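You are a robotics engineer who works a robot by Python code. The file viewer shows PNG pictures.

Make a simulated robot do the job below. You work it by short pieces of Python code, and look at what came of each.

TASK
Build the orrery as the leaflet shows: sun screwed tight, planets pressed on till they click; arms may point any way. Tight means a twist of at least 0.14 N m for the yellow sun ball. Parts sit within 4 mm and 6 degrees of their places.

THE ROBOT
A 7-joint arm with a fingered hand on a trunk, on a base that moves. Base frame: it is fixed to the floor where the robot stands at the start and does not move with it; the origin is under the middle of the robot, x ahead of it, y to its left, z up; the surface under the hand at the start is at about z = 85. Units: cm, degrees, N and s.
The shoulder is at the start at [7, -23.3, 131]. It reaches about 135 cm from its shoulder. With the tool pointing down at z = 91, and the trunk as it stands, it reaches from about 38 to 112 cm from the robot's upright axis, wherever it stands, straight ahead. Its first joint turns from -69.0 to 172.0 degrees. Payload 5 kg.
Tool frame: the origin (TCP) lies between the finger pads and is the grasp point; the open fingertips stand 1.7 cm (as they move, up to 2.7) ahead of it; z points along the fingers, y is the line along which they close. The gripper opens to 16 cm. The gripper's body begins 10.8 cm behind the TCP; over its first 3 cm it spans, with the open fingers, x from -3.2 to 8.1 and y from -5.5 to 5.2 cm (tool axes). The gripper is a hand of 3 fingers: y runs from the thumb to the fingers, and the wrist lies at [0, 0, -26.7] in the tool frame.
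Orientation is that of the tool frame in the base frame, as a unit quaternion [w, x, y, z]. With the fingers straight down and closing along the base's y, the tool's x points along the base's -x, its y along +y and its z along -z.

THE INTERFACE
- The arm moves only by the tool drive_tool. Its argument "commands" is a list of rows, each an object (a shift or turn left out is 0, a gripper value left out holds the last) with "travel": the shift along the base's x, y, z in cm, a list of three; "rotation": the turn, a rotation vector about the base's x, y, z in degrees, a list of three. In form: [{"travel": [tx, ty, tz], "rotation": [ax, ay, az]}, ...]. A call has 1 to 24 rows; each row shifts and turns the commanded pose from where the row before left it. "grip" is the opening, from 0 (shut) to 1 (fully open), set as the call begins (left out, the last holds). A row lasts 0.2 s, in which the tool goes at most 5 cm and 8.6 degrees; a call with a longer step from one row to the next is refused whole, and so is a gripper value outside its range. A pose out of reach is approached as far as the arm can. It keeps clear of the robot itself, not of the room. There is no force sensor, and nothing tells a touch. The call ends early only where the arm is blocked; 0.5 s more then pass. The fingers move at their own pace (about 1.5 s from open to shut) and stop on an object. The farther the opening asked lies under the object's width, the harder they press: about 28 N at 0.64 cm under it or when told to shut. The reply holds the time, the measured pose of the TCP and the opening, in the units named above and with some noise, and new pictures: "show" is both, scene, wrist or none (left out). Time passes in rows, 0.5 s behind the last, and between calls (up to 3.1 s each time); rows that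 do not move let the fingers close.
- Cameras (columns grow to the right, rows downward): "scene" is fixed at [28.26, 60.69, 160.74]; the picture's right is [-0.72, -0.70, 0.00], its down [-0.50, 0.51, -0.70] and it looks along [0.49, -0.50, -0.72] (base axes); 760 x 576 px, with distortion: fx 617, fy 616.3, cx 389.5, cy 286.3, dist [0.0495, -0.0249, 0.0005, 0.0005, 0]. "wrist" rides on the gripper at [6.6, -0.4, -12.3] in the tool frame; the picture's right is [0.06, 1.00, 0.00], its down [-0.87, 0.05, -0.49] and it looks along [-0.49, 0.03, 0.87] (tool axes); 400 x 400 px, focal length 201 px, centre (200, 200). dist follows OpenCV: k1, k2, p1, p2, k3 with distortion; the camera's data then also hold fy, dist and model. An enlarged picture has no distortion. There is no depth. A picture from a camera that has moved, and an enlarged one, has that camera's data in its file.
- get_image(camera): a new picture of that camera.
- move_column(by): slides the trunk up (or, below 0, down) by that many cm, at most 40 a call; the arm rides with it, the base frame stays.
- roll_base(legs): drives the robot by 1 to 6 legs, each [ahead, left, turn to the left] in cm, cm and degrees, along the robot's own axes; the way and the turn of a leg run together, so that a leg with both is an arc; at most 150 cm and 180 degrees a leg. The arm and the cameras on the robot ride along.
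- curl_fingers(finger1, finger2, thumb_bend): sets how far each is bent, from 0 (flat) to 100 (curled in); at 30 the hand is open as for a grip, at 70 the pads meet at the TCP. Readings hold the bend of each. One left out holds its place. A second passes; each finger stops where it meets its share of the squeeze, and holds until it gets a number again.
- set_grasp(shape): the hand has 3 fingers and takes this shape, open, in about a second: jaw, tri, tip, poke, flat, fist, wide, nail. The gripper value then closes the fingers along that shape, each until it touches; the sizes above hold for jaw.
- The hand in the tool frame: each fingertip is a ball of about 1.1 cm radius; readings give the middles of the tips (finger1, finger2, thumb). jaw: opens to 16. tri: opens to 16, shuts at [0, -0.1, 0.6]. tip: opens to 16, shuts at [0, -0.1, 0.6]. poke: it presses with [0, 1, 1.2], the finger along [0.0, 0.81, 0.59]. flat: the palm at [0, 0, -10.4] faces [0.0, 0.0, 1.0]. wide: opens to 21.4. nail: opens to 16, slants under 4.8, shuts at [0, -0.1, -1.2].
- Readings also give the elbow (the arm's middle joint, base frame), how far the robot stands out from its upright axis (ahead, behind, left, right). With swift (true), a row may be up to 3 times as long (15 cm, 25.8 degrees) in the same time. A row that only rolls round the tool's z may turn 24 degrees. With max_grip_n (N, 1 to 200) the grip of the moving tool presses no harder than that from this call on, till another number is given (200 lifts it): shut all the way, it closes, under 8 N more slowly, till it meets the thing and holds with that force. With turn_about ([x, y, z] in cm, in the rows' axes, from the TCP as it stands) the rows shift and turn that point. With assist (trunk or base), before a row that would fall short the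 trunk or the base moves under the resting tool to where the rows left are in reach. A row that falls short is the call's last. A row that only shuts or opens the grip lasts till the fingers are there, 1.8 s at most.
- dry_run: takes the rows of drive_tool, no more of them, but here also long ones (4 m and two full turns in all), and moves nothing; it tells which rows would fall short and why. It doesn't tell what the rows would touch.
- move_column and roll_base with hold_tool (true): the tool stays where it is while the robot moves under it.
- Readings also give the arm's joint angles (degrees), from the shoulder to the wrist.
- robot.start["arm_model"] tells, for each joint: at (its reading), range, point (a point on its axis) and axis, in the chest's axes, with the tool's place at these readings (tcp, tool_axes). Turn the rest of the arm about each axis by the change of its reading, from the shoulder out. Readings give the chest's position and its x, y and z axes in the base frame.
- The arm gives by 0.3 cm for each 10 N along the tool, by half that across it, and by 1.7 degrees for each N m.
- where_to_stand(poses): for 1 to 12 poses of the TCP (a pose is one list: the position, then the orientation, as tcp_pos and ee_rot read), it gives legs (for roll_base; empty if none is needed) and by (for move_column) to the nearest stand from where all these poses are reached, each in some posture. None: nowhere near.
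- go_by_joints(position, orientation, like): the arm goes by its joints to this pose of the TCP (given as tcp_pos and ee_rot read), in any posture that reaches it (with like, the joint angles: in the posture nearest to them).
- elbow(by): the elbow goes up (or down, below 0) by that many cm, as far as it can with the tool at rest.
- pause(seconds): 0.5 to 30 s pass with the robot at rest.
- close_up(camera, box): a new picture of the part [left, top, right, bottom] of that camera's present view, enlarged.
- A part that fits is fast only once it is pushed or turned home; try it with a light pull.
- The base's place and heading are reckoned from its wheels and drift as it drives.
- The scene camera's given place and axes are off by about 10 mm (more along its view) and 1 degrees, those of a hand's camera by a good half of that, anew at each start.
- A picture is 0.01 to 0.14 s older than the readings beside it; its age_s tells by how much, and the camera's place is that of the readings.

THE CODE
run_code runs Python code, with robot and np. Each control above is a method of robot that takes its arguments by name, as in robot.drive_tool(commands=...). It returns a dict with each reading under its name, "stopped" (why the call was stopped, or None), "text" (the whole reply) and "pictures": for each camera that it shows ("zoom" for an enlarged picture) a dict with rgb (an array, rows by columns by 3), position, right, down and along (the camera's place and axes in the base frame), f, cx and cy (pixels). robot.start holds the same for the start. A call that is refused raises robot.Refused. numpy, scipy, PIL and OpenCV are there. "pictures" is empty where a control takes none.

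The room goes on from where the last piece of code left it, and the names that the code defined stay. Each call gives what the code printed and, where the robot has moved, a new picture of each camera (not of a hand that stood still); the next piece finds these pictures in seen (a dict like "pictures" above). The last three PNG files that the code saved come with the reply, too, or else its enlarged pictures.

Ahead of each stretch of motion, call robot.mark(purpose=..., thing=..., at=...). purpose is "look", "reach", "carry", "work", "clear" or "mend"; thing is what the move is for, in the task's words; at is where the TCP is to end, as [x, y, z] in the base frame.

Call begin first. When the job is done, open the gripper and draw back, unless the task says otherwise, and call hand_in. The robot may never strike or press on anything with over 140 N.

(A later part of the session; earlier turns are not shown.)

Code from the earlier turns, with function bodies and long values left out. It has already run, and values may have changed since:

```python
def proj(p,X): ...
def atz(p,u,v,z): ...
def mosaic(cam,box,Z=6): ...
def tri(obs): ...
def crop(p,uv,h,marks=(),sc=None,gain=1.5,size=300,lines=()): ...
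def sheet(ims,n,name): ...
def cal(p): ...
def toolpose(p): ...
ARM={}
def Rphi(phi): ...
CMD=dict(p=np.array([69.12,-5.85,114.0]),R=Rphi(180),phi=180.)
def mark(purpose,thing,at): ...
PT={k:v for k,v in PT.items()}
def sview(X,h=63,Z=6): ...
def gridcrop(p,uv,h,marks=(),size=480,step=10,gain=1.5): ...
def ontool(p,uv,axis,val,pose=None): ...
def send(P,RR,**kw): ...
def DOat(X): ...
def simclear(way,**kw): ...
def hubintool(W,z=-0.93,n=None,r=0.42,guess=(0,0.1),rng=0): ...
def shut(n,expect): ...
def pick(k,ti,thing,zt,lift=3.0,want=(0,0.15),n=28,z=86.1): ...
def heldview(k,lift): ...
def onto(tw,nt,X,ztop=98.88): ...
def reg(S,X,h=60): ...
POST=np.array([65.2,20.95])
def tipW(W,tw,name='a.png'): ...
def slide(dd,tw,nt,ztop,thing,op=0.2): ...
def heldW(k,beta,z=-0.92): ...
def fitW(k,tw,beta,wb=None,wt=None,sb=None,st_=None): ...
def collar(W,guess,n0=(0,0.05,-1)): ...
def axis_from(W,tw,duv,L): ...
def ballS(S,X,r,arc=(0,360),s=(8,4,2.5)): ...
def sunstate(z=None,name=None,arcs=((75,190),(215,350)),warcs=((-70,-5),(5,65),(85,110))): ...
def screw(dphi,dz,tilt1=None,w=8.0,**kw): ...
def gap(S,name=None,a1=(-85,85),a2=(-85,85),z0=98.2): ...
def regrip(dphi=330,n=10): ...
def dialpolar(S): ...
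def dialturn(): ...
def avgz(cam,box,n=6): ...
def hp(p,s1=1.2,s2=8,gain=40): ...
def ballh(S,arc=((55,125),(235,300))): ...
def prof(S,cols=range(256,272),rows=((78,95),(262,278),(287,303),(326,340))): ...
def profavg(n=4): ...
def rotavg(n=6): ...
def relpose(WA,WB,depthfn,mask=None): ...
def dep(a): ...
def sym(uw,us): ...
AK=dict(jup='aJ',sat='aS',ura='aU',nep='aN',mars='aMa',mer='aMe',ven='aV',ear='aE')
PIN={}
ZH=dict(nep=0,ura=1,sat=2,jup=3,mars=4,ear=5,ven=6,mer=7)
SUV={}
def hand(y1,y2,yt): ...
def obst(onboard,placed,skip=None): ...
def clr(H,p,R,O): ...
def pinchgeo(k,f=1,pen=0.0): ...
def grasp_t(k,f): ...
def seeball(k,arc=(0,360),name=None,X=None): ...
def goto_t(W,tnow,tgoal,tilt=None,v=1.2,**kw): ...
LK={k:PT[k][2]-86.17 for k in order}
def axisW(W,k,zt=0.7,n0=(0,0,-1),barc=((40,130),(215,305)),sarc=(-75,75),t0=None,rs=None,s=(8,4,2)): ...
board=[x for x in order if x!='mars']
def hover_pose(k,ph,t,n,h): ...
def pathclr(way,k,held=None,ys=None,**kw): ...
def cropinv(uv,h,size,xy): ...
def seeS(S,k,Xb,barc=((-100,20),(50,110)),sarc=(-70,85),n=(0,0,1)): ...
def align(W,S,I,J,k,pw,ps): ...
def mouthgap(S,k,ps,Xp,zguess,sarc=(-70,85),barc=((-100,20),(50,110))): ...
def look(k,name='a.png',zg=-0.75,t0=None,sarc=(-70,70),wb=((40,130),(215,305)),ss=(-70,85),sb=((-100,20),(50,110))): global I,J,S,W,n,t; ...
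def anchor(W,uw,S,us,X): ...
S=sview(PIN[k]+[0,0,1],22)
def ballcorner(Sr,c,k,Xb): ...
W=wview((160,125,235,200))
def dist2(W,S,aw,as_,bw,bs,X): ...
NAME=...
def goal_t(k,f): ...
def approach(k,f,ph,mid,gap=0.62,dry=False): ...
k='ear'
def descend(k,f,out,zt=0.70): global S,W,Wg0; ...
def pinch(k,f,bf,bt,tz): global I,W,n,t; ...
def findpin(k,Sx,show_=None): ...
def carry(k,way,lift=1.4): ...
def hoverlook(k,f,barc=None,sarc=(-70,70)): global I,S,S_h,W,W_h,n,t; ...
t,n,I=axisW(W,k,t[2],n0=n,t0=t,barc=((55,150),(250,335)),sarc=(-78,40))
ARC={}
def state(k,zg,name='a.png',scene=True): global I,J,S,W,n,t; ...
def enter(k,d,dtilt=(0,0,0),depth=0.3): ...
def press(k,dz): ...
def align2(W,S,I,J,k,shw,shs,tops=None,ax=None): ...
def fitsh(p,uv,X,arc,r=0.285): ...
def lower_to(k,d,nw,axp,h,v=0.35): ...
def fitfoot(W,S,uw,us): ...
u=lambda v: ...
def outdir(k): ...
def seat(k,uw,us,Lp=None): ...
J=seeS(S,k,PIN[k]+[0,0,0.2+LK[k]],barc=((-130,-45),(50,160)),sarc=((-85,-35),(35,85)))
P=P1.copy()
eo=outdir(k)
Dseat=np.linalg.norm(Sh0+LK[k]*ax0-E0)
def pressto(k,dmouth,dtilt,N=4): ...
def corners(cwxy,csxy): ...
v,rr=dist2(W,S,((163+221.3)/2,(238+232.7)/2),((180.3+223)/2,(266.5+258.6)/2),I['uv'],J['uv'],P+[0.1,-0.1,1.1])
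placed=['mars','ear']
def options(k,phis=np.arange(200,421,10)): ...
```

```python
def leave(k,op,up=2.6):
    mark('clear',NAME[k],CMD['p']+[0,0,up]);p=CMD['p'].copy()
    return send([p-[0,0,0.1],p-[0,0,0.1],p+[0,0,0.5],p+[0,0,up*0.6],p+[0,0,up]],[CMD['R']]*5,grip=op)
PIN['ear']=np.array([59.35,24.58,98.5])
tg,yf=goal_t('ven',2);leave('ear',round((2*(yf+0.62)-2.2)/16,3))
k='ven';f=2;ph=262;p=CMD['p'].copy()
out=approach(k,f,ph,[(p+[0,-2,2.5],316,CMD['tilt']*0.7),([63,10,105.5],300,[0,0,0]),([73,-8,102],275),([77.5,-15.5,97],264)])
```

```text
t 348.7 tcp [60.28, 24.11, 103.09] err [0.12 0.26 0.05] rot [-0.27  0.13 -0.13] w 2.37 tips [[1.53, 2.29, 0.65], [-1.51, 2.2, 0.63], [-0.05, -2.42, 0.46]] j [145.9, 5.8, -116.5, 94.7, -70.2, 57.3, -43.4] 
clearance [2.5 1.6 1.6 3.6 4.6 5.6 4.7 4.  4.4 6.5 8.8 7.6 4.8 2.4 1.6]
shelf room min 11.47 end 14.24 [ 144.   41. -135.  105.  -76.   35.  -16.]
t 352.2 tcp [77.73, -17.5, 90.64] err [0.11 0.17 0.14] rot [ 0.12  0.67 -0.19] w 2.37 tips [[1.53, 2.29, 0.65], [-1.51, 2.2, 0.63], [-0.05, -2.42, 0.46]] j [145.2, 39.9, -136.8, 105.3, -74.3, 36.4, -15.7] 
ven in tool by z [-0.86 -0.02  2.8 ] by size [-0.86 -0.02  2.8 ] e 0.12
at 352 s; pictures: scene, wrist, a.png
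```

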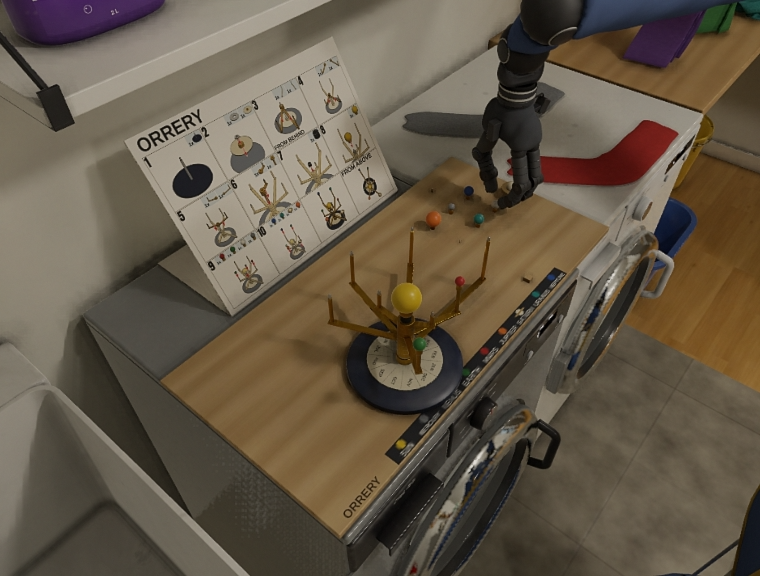

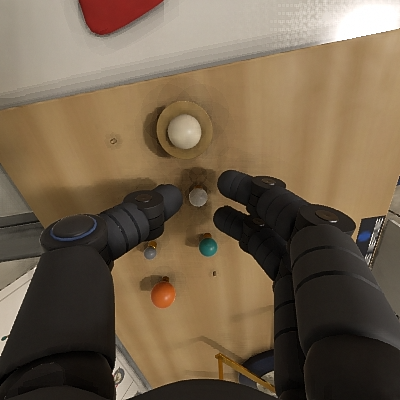

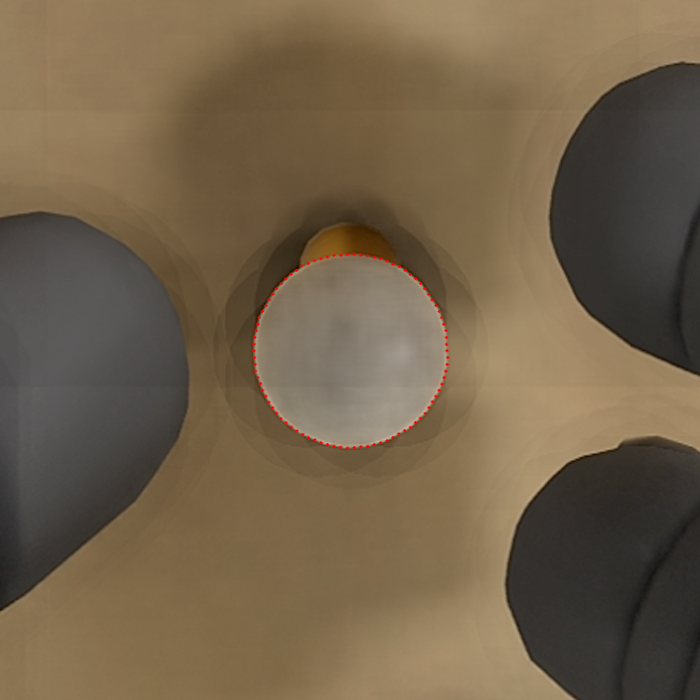

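```python
tz=descend(k,f,out,zt=0.72)
```

```text
move [-0.    0.03 -2.08]
t 353.4 tcp [77.73, -17.45, 88.47] err [0.11 0.19 0.05] rot [ 0.2   0.59 -0.19] w 2.37 tips [[1.53, 2.29, 0.65], [-1.51, 2.2, 0.63], [-0.05, -2.42, 0.46]] j [143.8, 40.7, -136.6, 106.4, -73.4, 34.6, -14.5] 
ven in tool by z [-0.91 -0.1   0.82] by size [-0.84 -0.1   0.71] e 0.17
goal [-0.84 -0.02  0.72]
at 353 s; pictures: scene, wrist, a.png
```

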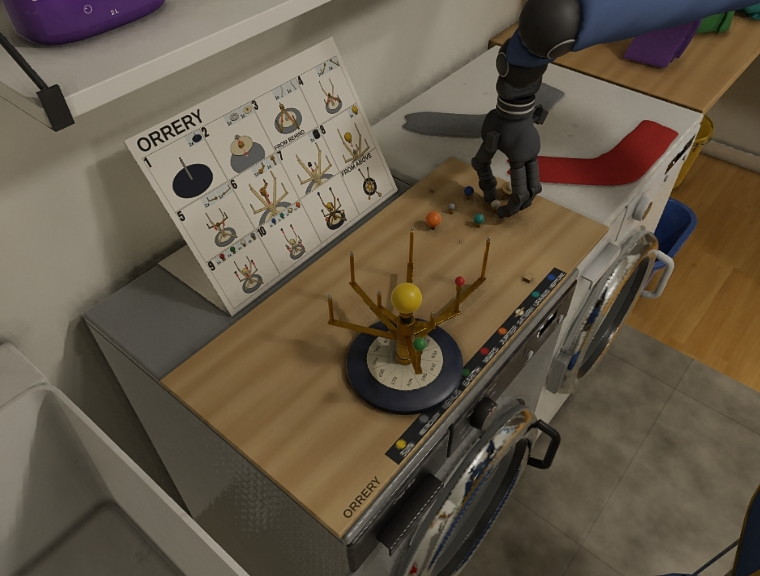

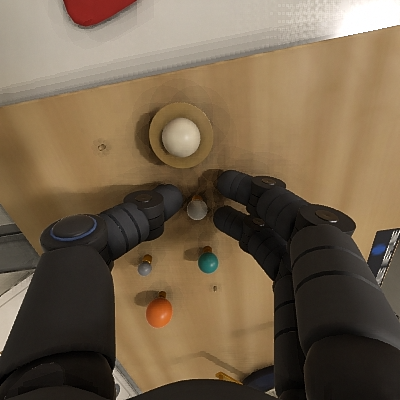

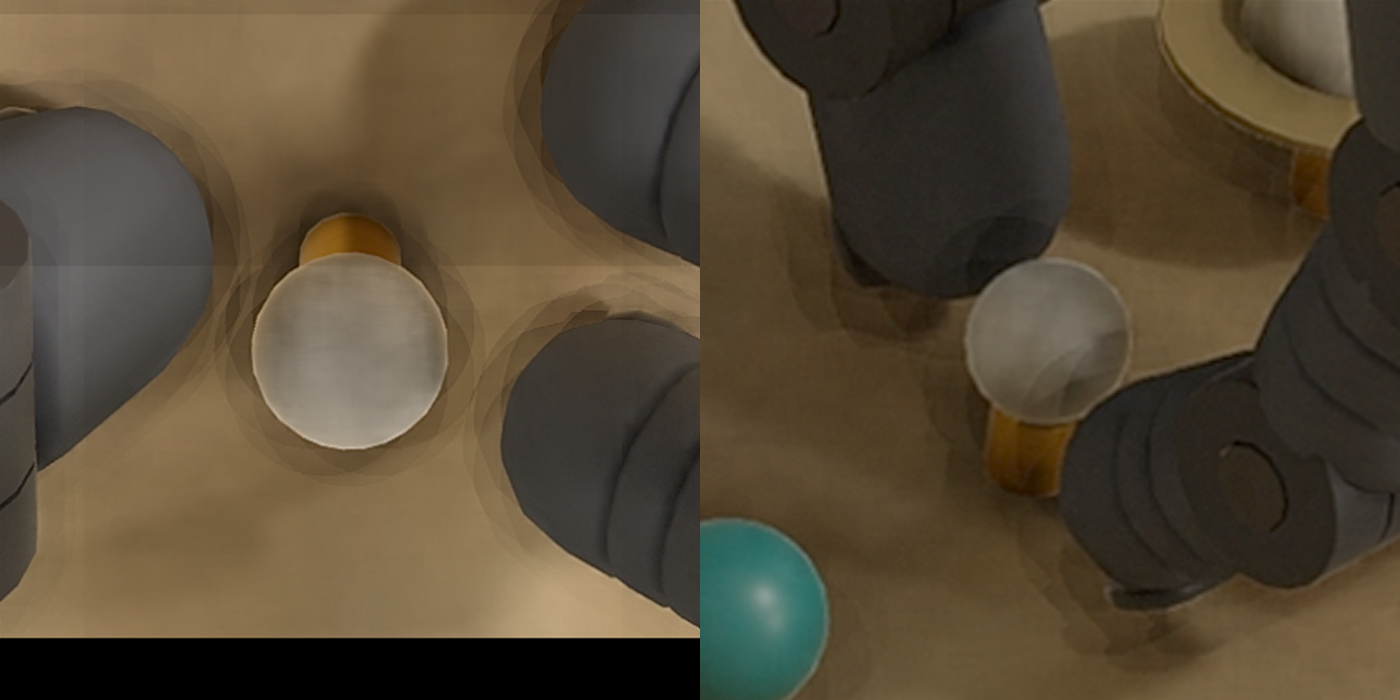

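```python
tz=np.array([-0.88,-0.10,0.77]);pinch(k,f,69.3,67.5,tz)
```

```text
t 354.6 tcp [77.74, -17.44, 88.49] err [0.12 0.2  0.07] rot [ 0.21  0.75 -0.11] w 2.85 tips [[1.53, 2.29, 0.65], [-1.58, 1.21, 0.61], [-0.04, -1.76, 0.48]] j [143.8, 40.7, -136.6, 106.3, -73.4, 34.7, -14.7] 
[64.0, 70.0, 67.0]
before [-0.88 -0.1   0.77] [ 0.01  0.02 -1.  ]
after [-0.83 -0.32  0.77] [-0.05 -0.01 -1.  ] 0.15 1.4
at 355 s; pictures: scene, wrist, a.png
```

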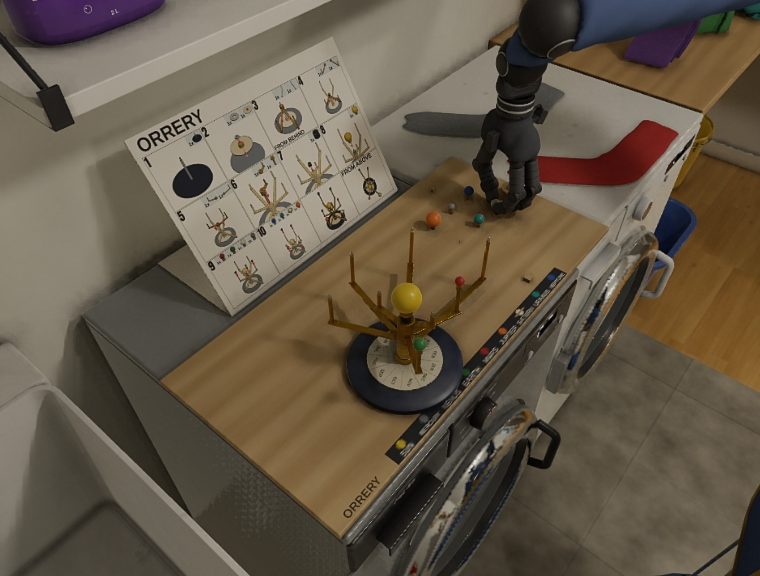

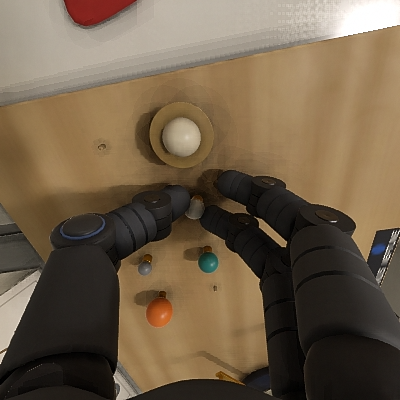

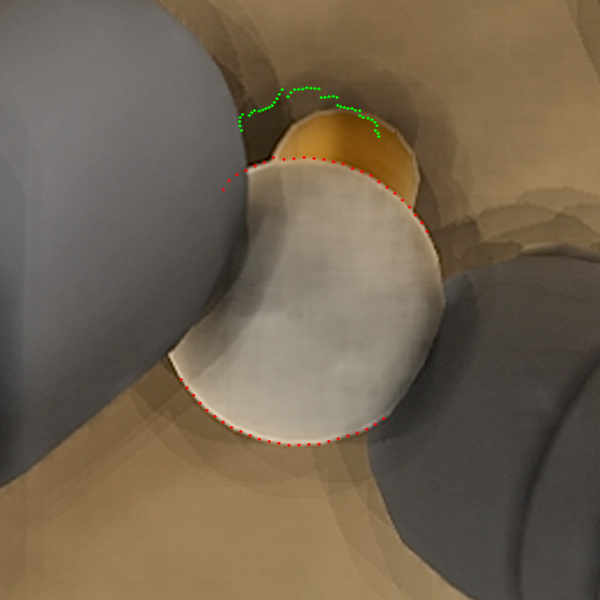

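```python
t,n,I=axisW(W,k,0.77,t0=t,n0=(0,-0.13,-1),barc=((55,150),(250,335)),sarc=(-65,65));print(t,n,I['es'])
Sx3=cal(mosaic('scene',[310,210,510,420]));uv,c=findpin('ven',Sx3);print(uv-SUV['ven'],c)
X=atz(Sx3,*uv,98.3);print(X,np.linalg.norm(X[:2]-POST));PIN['ven']=X
board.remove('ven');ph=355
hv,tl=hover_pose(k,ph,t,n,0.7);print(hv,tl);p=CMD['p'].copy();tl0=CMD['tilt'].copy()
way=[(p+[0,0,4],264,tl0),(p+[-0.5,4,9],280,tl0),([75,3,104],325,tl*0.6),(hv+[0.8,-3,3],352,tl),(hv+[0,0,1.6],ph,tl),(hv,ph,tl)]
c=pathclr(way,k,t,v=4,rnd=2.0);simclear(way,v=4,rnd=2.0)
sheet([crop(W,I['uv'],130,[I['E'],I['Es']],size=600)],1,'a.png')
```

```text
[-0.83 -0.32  0.77] [ 0.01 -0.16 -0.99] 0.14
[-7.  5.] 0.9723069667816162
[70.44 20.85 98.3 ] 5.236494606643877
[ 71.11  19.9  101.15] [ 9.02 -1.93  0.  ]
clearance [1.2 2.4 4.8 5.9 7.3 8.3 7.2 6.5 5.2 4.8 5.  5.3 3.9 1.8 1.7]
shelf room min 11.43 end 16.05 [ 144.   15. -123.   97.  -55.   47.  -77.]
at 355 s; pictures: a.png
```

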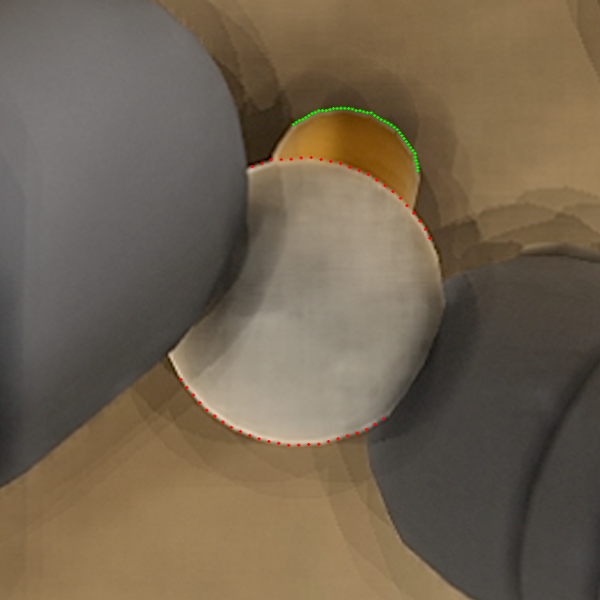

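```python
r=carry(k,way)
pw0,ps0=hoverlook(k,f,sarc=(-70,60));print(pw0,ps0)
Sf1=sview(PIN[k]-[0,0,2.0],30)
```

```text
t 358.5 tcp [71.14, 20.11, 101.47] err [0.03 0.21 0.32] rot [-0.02  0.31 -0.38] w 2.79 tips [[1.53, 2.29, 0.65], [-1.58, 1.21, 0.61], [-0.04, -1.76, 0.48]] j [142.7, 15.8, -120.2, 96.1, -59.8, 46.2, -78.3] 
[-0.83 -0.3   0.77] [ 0.04 -0.12 -0.99] 0.21 0.23
[203.04 272.76] [162.07 152.77]
at 358 s; pictures: scene, wrist, a.png
```

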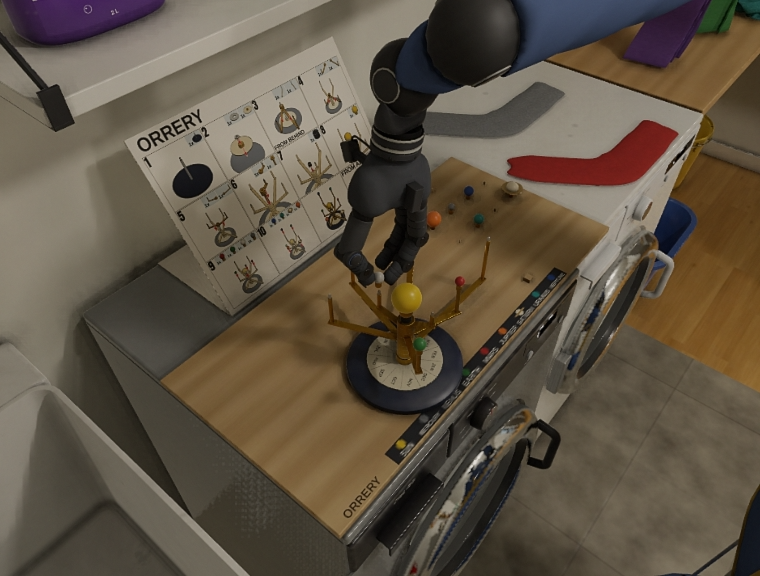

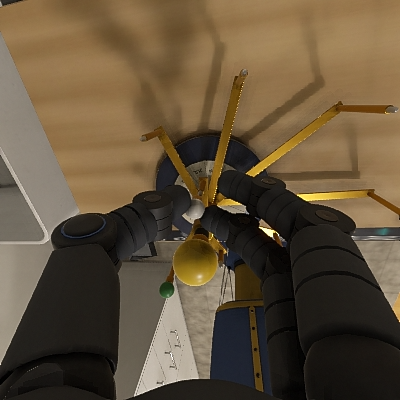

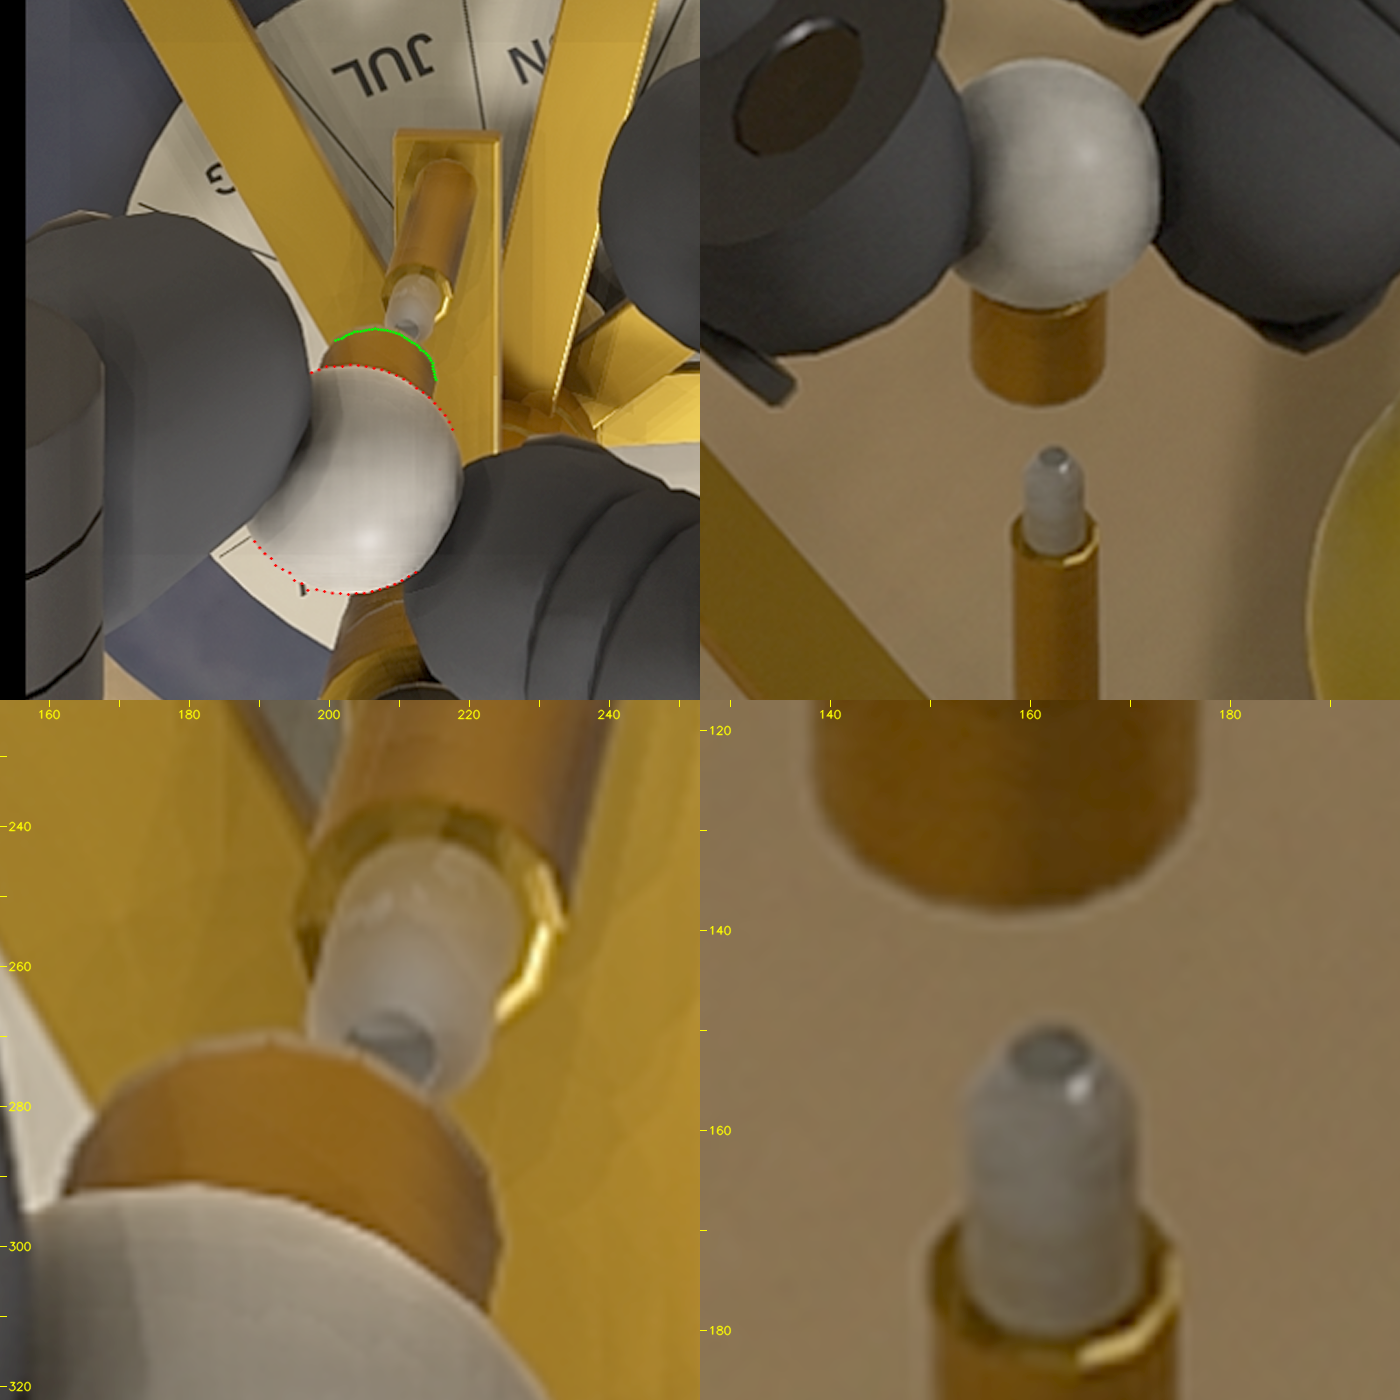

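```python
pw=np.array([208.8,272.3]);ps=np.array([162,152.3]);shw=(214.3,253.5);shs=(162.4,174.7)
ARC['ven']=dict(z=0.77,wb=((55,100),(250,335)),ws=(-70,60),sb=((-130,-45),(45,135)),ss=(-85,85))
t,n,I=axisW(W,k,0.77,n0=n,t0=t,barc=ARC[k]['wb'],sarc=ARC[k]['ws']);print(t,n)
J=seeS(S,k,PIN[k]+[0,0,1.0+LK[k]],barc=ARC[k]['sb'],sarc=(-85,85));print(J['e'],J['es'])
d,nw,P=align(W,S,I,J,k,pw,ps);print('axis by wrist',(toolpose(W)[1]@n).round(3))
cw=cropinv(I['uv']+[0,-70],190,700,(447,165))
sheet([gridcrop(W,cw,40,size=700,step=5),gridcrop(Sf1,proj(Sf1,P-[0,0,3.3])[0],40,size=700,step=5)],2,'a.png')
```

```text
[-0.82 -0.3   0.77] [ 0.04 -0.12 -0.99]
0.17 0.19
mouth-pin [0.03 0.07 0.98] axis [ 0.01 -0.04  1.  ] len 1.55 res 0.006 0.004 pin [70.46 20.82 98.27]
axis by wrist [ 0.03 -0.04  1.  ]
at 358 s; pictures: a.png
```

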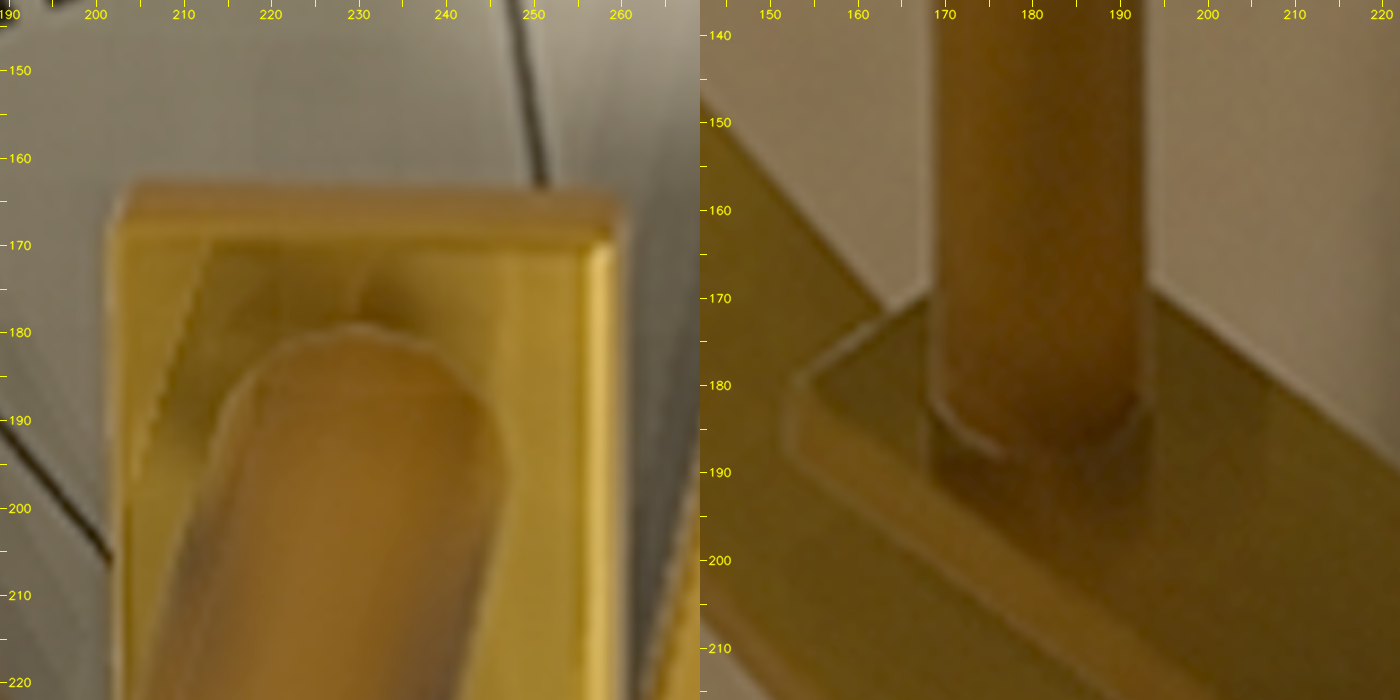

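```python
REF={}
def restref(k,W,S,Sf,pw,ps,shw,shs,fw,fs,cw,cs):
    Wc=anchor(W,pw,S,ps,P);Sh,_=tri([(Wc,shw),(S,shs)]);F,_=tri([(Wc,fw),(Sf,fs)]);E,r=tri([(Wc,cw),(Sf,cs)]);T,_=tri([(Wc,pw),(S,ps)])
    ax=(T-F)/np.linalg.norm(T-F);D=np.linalg.norm(Sh+LK[k]*ax-E);REF[k]=dict(ax=ax,D=D,E=E,F=F,Sh=Sh,T=T,Lp=np.linalg.norm(Sh-F))
    print('pin axis',ax.round(3),'pin',np.linalg.norm(Sh-F).round(3),'tip',np.linalg.norm(T-Sh).round(3),'seated D',D.round(3),r);return ax
axp=restref(k,W,S,Sf1,pw,ps,shw,shs,(230.3,195),(181,180.3),(202,168.5),(152.5,180))
nw=(nw+toolpose(W)[1]@n)/2
lower_to(k,d,nw,axp,0.22)
def near(k,f):
    global J
    pw0,ps0=hoverlook(k,f,barc=ARC[k]['wb'],sarc=ARC[k]['ws'])
    J=seeS(S,k,P+[0,0,0.2+LK[k]],barc=ARC[k]['sb'],sarc=((-85,-35),(35,85)));print(J['e'],J['es'])
    o,R=toolpose(W);uw=proj(W,o+R@(t-LK[k]*n)-[0,0,0.7])[0]
    sheet([gridcrop(W,uw,45,[I['Es']],size=700,step=5),gridcrop(S,ps+[0,8],35,[J['Es']],size=700,step=5)],2,'a.png')
near(k,f)
```

```text
pin axis [ 0.03 -0.04  1.  ] pin 2.551 tip 0.716 seated D 4.179 [0.005, 0.005]
tilt by [0.19 0.77 0.  ]
t 359.4 tcp [71.26, 20.01, 100.46] err [0.15 0.19 0.09] rot [-0.3   0.31  0.08] w 2.79 tips [[1.53, 2.29, 0.65], [-1.58, 1.21, 0.61], [-0.04, -1.76, 0.48]] j [142.0, 16.1, -120.2, 96.3, -59.5, 46.3, -78.6] 
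[-0.82 -0.3   0.77] [ 0.04 -0.13 -0.99] 0.2 0.4
0.24 0.17
at 359 s; pictures: scene, wrist, a.png
```

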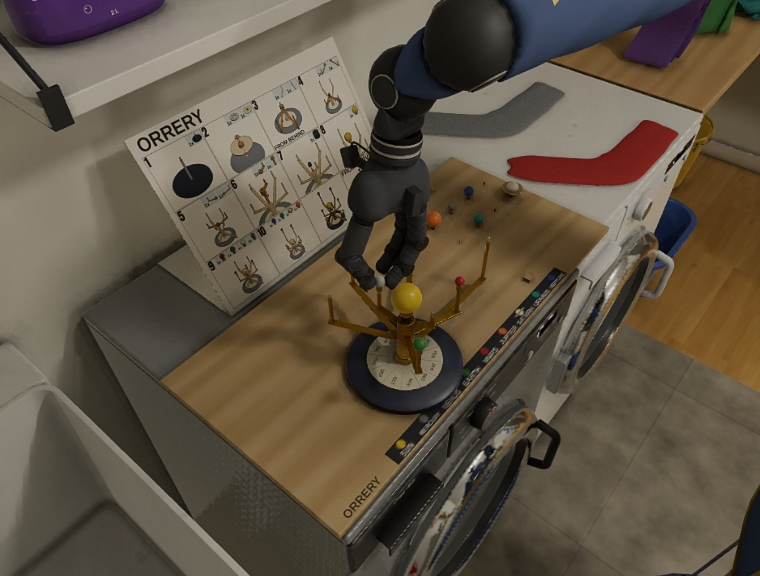

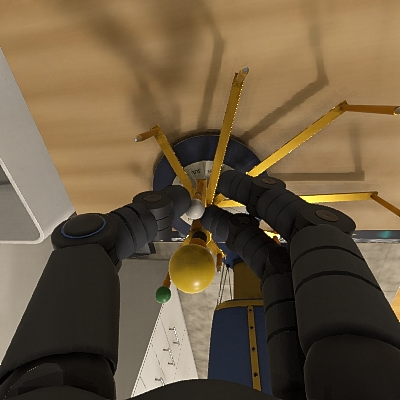

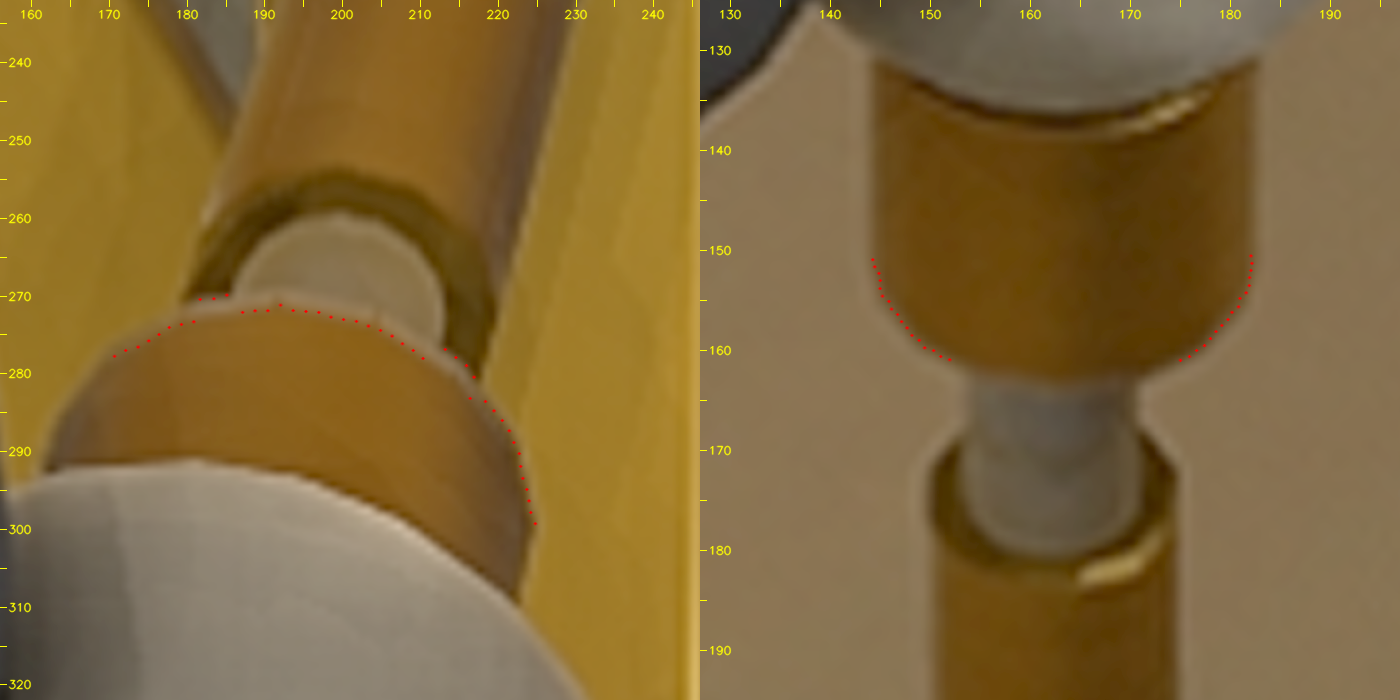

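```python
d,nw,P1,Wc,Sh=align2(W,S,I,J,k,(199.5,272),shs,ps,ax=axp)
def slide_on(k,d,depth=0.45):
    p=CMD['p']-[d[0],d[1],0];tot=d[2]+depth;mark('work',NAME[k],p-[0,0,d[2]+1.0])
    zs=[min(0.06,d[2]*0.3)]+list(np.linspace(0,tot,5)[1:]);ax=REF[k]['ax']
    return send([p-np.array([0,0,z])-np.r_[ax[:2],0]*max(0,z-d[2]) for z in zs],[CMD['R']]*len(zs))
if np.hypot(*d[:2])<0.1:
    slide_on(k,d);state(k,-0.45,'a.png')
```

```text
top off the scene ray [-0.01  0.01 -0.01]
mouth-top [-0.04 -0.01  0.1 ] ball-top [-0.   -0.07  1.63] planet axis [ 0.03 -0.04  1.  ] 1.53 res 0.001 0.006
t 360.7 tcp [71.18, 20.09, 99.97] err [0.04 0.24 0.14] rot [-0.3   0.31  0.08] w 2.79 tips [[1.53, 2.29, 0.65], [-1.58, 1.21, 0.61], [-0.04, -1.76, 0.48]] j [141.6, 16.2, -120.2, 96.7, -59.3, 45.7, -78.3] 
in tool [-0.82 -0.31  0.77] [ 0.05 -0.12 -0.99] 0.18 0.32 ball px [177.67 353.2 ] 61.9
mouth over pin top -0.494 side -0.005 | ball-L -0.449 side 0.017 0.24 0.37
at 361 s; pictures: scene, wrist, a.png
```

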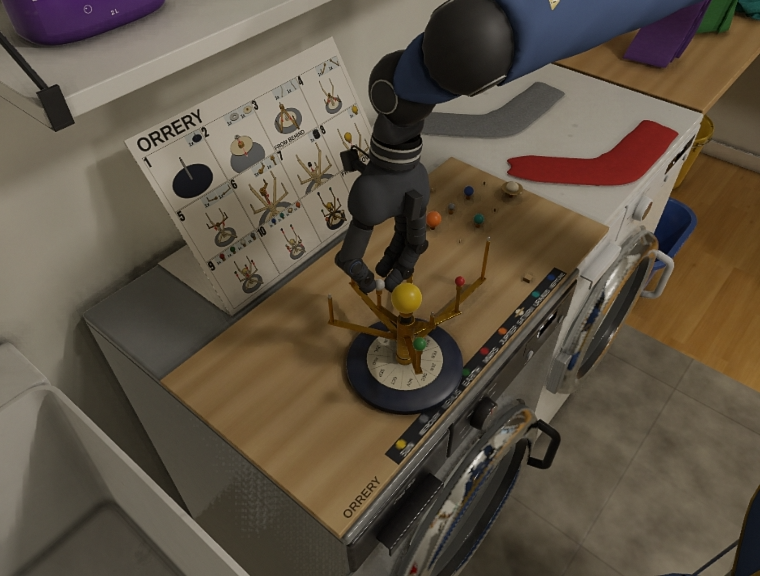

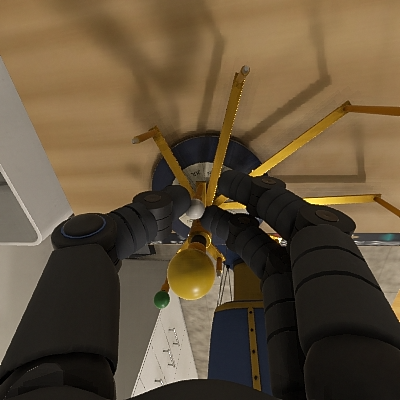

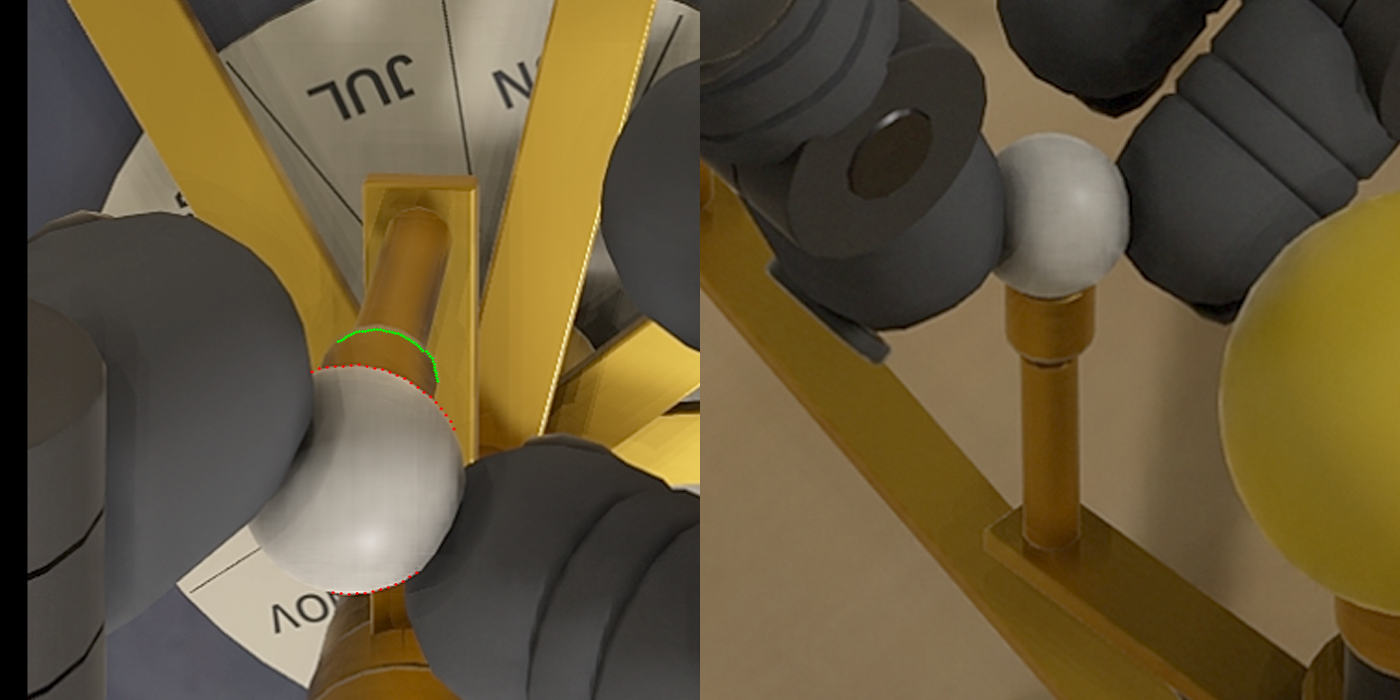

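```python
def hinge(k,delta,ins,N=4):
    eo=outdir(k);L=ARM[AK[k]]['L'];h=(PIN[k][2]-0.7)-(89.85+0.9*ZH[k]);a=np.radians(delta)
    dm=eo*(h*np.sin(a)-L*(1-np.cos(a))*np.sign(a))-np.array([0,0,L*np.sin(a)+ins]);dt=np.cross([0,0,1.],eo)*delta
    print('mouth by',dm.round(2),'tilt by',dt.round(1));return pressto(k,dm,dt,N)
hinge(k,3.0,0.25+0.12)
state(k,-0.9,'b.png');corners((395,205),(310,545))
```

```text
mouth by [ 0.12 -0.   -0.64] tilt by [ 0.1  3.  -0. ]
t 362.0 tcp [71.41, 20.1, 99.26] err [0.03 0.25 0.12] rot [-0.46  0.21 -0.26] w 2.83 tips [[1.53, 2.29, 0.65], [-1.42, 1.51, 0.71], [-0.06, -1.79, 0.48]] j [140.4, 16.0, -120.5, 95.1, -59.5, 48.0, -79.2] 
in tool [-0.8  -0.32  0.77] [ 0.03 -0.18 -0.98] 0.68 0.63 ball px [176.56 351.35] 67.6
mouth over pin top -0.555 side 0.115 | ball-L -0.548 side 0.108 0.16 0.41
at 362 s; pictures: scene, wrist, b.png, a.png
```

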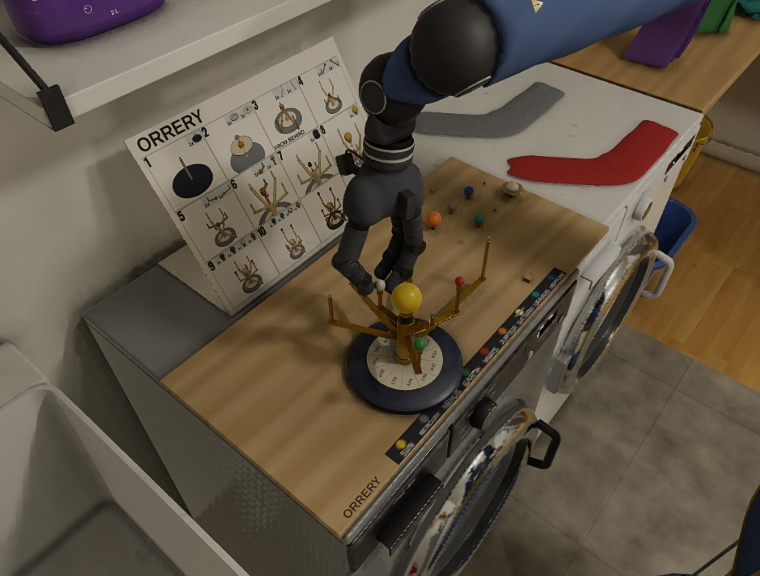

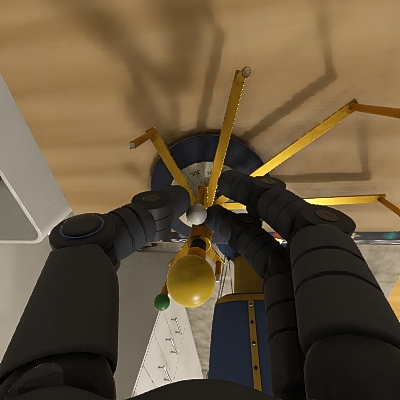

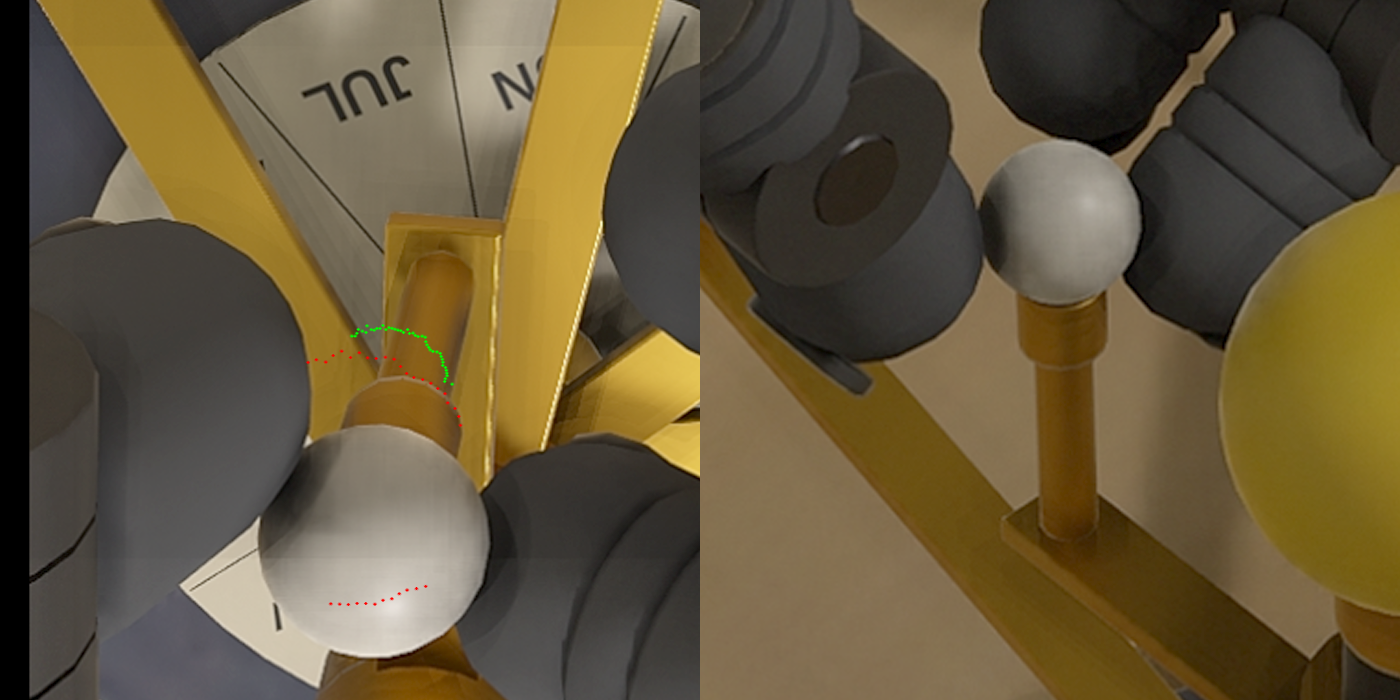

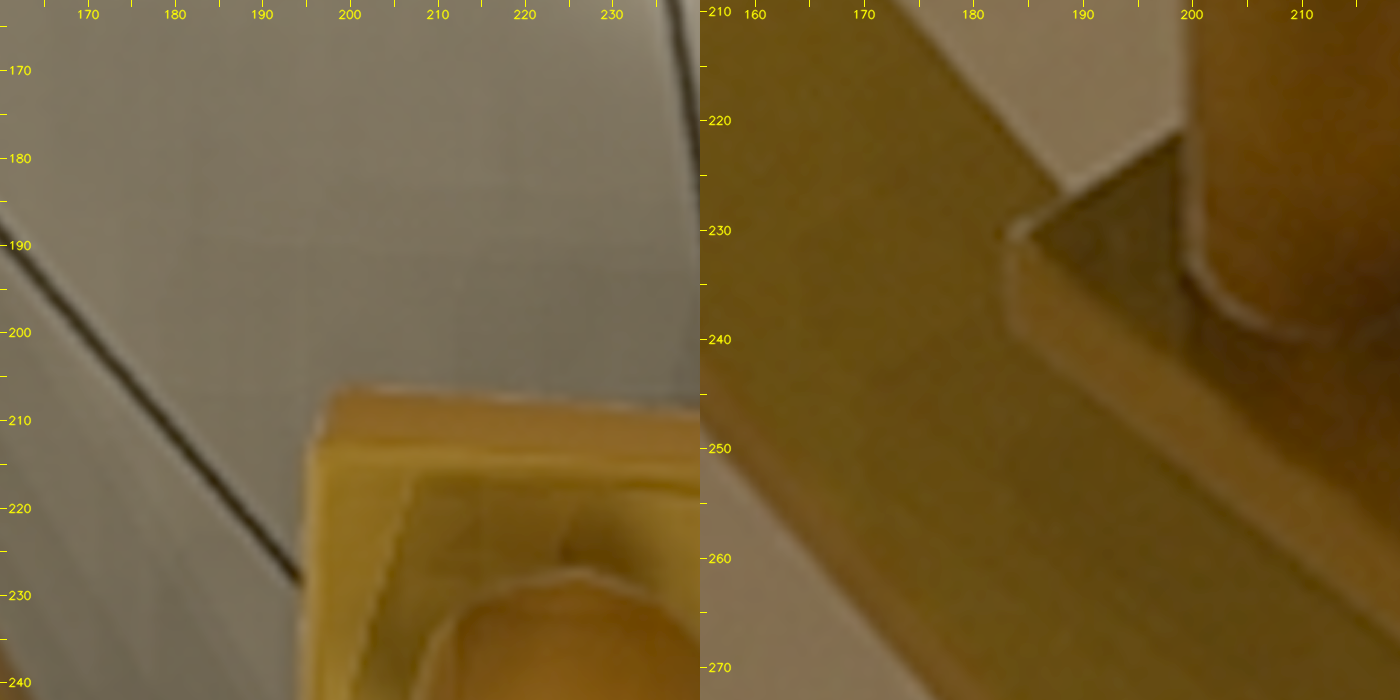

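```python
ub=cropinv(I['uv']+[0,-70],190,700,(374,541));tb=ontool(W,ub,2,0.2)
t2,n2,I2=axisW(W,k,0.2,n0=(0,-0.12,-1),t0=tb,barc=((30,190),(235,320)),sarc=(-70,70));print(t2,n2,I2['e'],I2['es'])
v,rr=dist2(W,S,(195.5,213),(183.5,230.5),I2['uv'],J['uv'],P+[0,-0.15,0.95]);print(v,np.linalg.norm(v),rr,'gap',np.linalg.norm(v)-REF[k]['D'],'seated vec',REF[k]['Sh']+LK[k]*REF[k]['ax']-REF[k]['E'])
print('planet axis',toolpose(W)[1]@n2)
sheet([crop(W,I2['uv'],130,[I2['E'],I2['Es']],size=600),crop(S,J['uv']+[0,40],80,[J['E']],size=600)],2,'a.png')
```

```text
[-0.93 -0.15  0.2 ] [ 0.   -0.12 -0.99] 0.3 0.15
[-0.33 -0.58  4.16] 4.211126490633744 0.004 gap 0.03191658407983233 seated vec [-0.35 -0.64  4.12]
planet axis [ 0.05 -0.03  1.  ]
at 362 s; pictures: a.png
```

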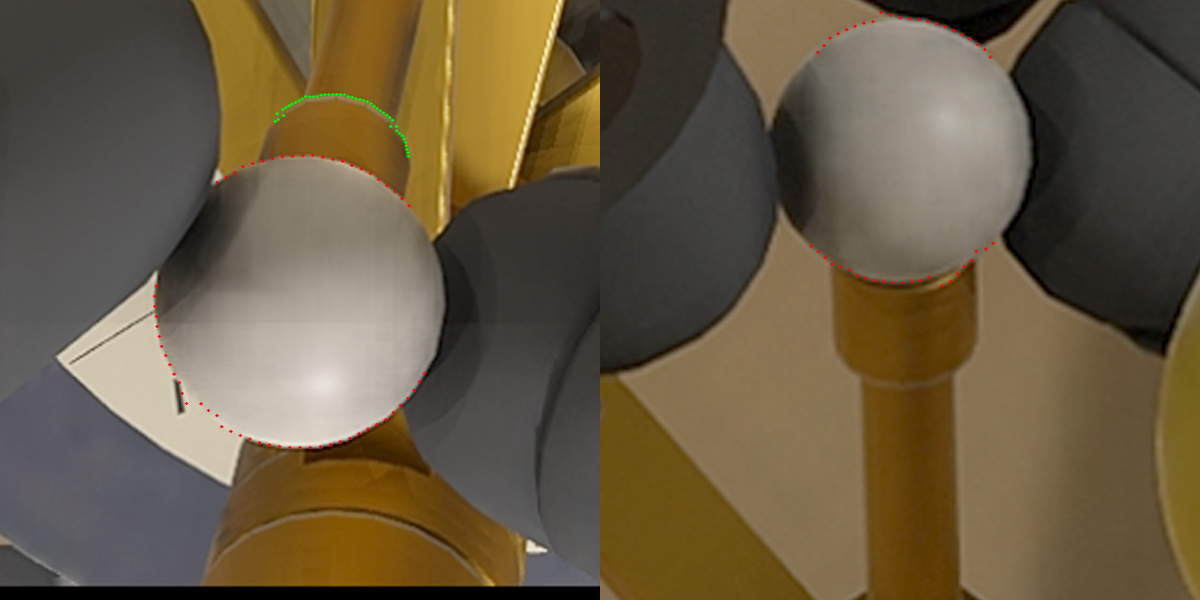

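```python
S_b,W_b,I_b,J_b=S,W,I2,J
pressto(k,np.array([-0.2,0,0.55]),(-0.1,-3,0),N=3)
t=np.array([-0.9,-0.2,0.4]);n=n2.copy();ARC[k]['z']=0.4
state(k,-0.4,'b.png');corners((395,215),(310,530))
```

```text
t 363.2 tcp [71.03, 20.0, 99.87] err [-0.03  0.15  0.13] rot [-0.27  0.07  0.17] w 2.85 tips [[1.53, 2.29, 0.65], [-1.57, 1.17, 0.58], [-0.03, -1.8, 0.5]] j [141.4, 16.3, -119.9, 96.9, -59.4, 45.3, -78.1] 
in tool [-1.1  -0.28  0.4 ] [-0.03 -0.19 -0.98] 0.16 0.18 ball px [177.95 386.4 ] 62.9
mouth over pin top -0.285 side 0.205 | ball-L -0.407 side 0.219 0.3 0.22
at 363 s; pictures: scene, wrist, b.png, a.png
```

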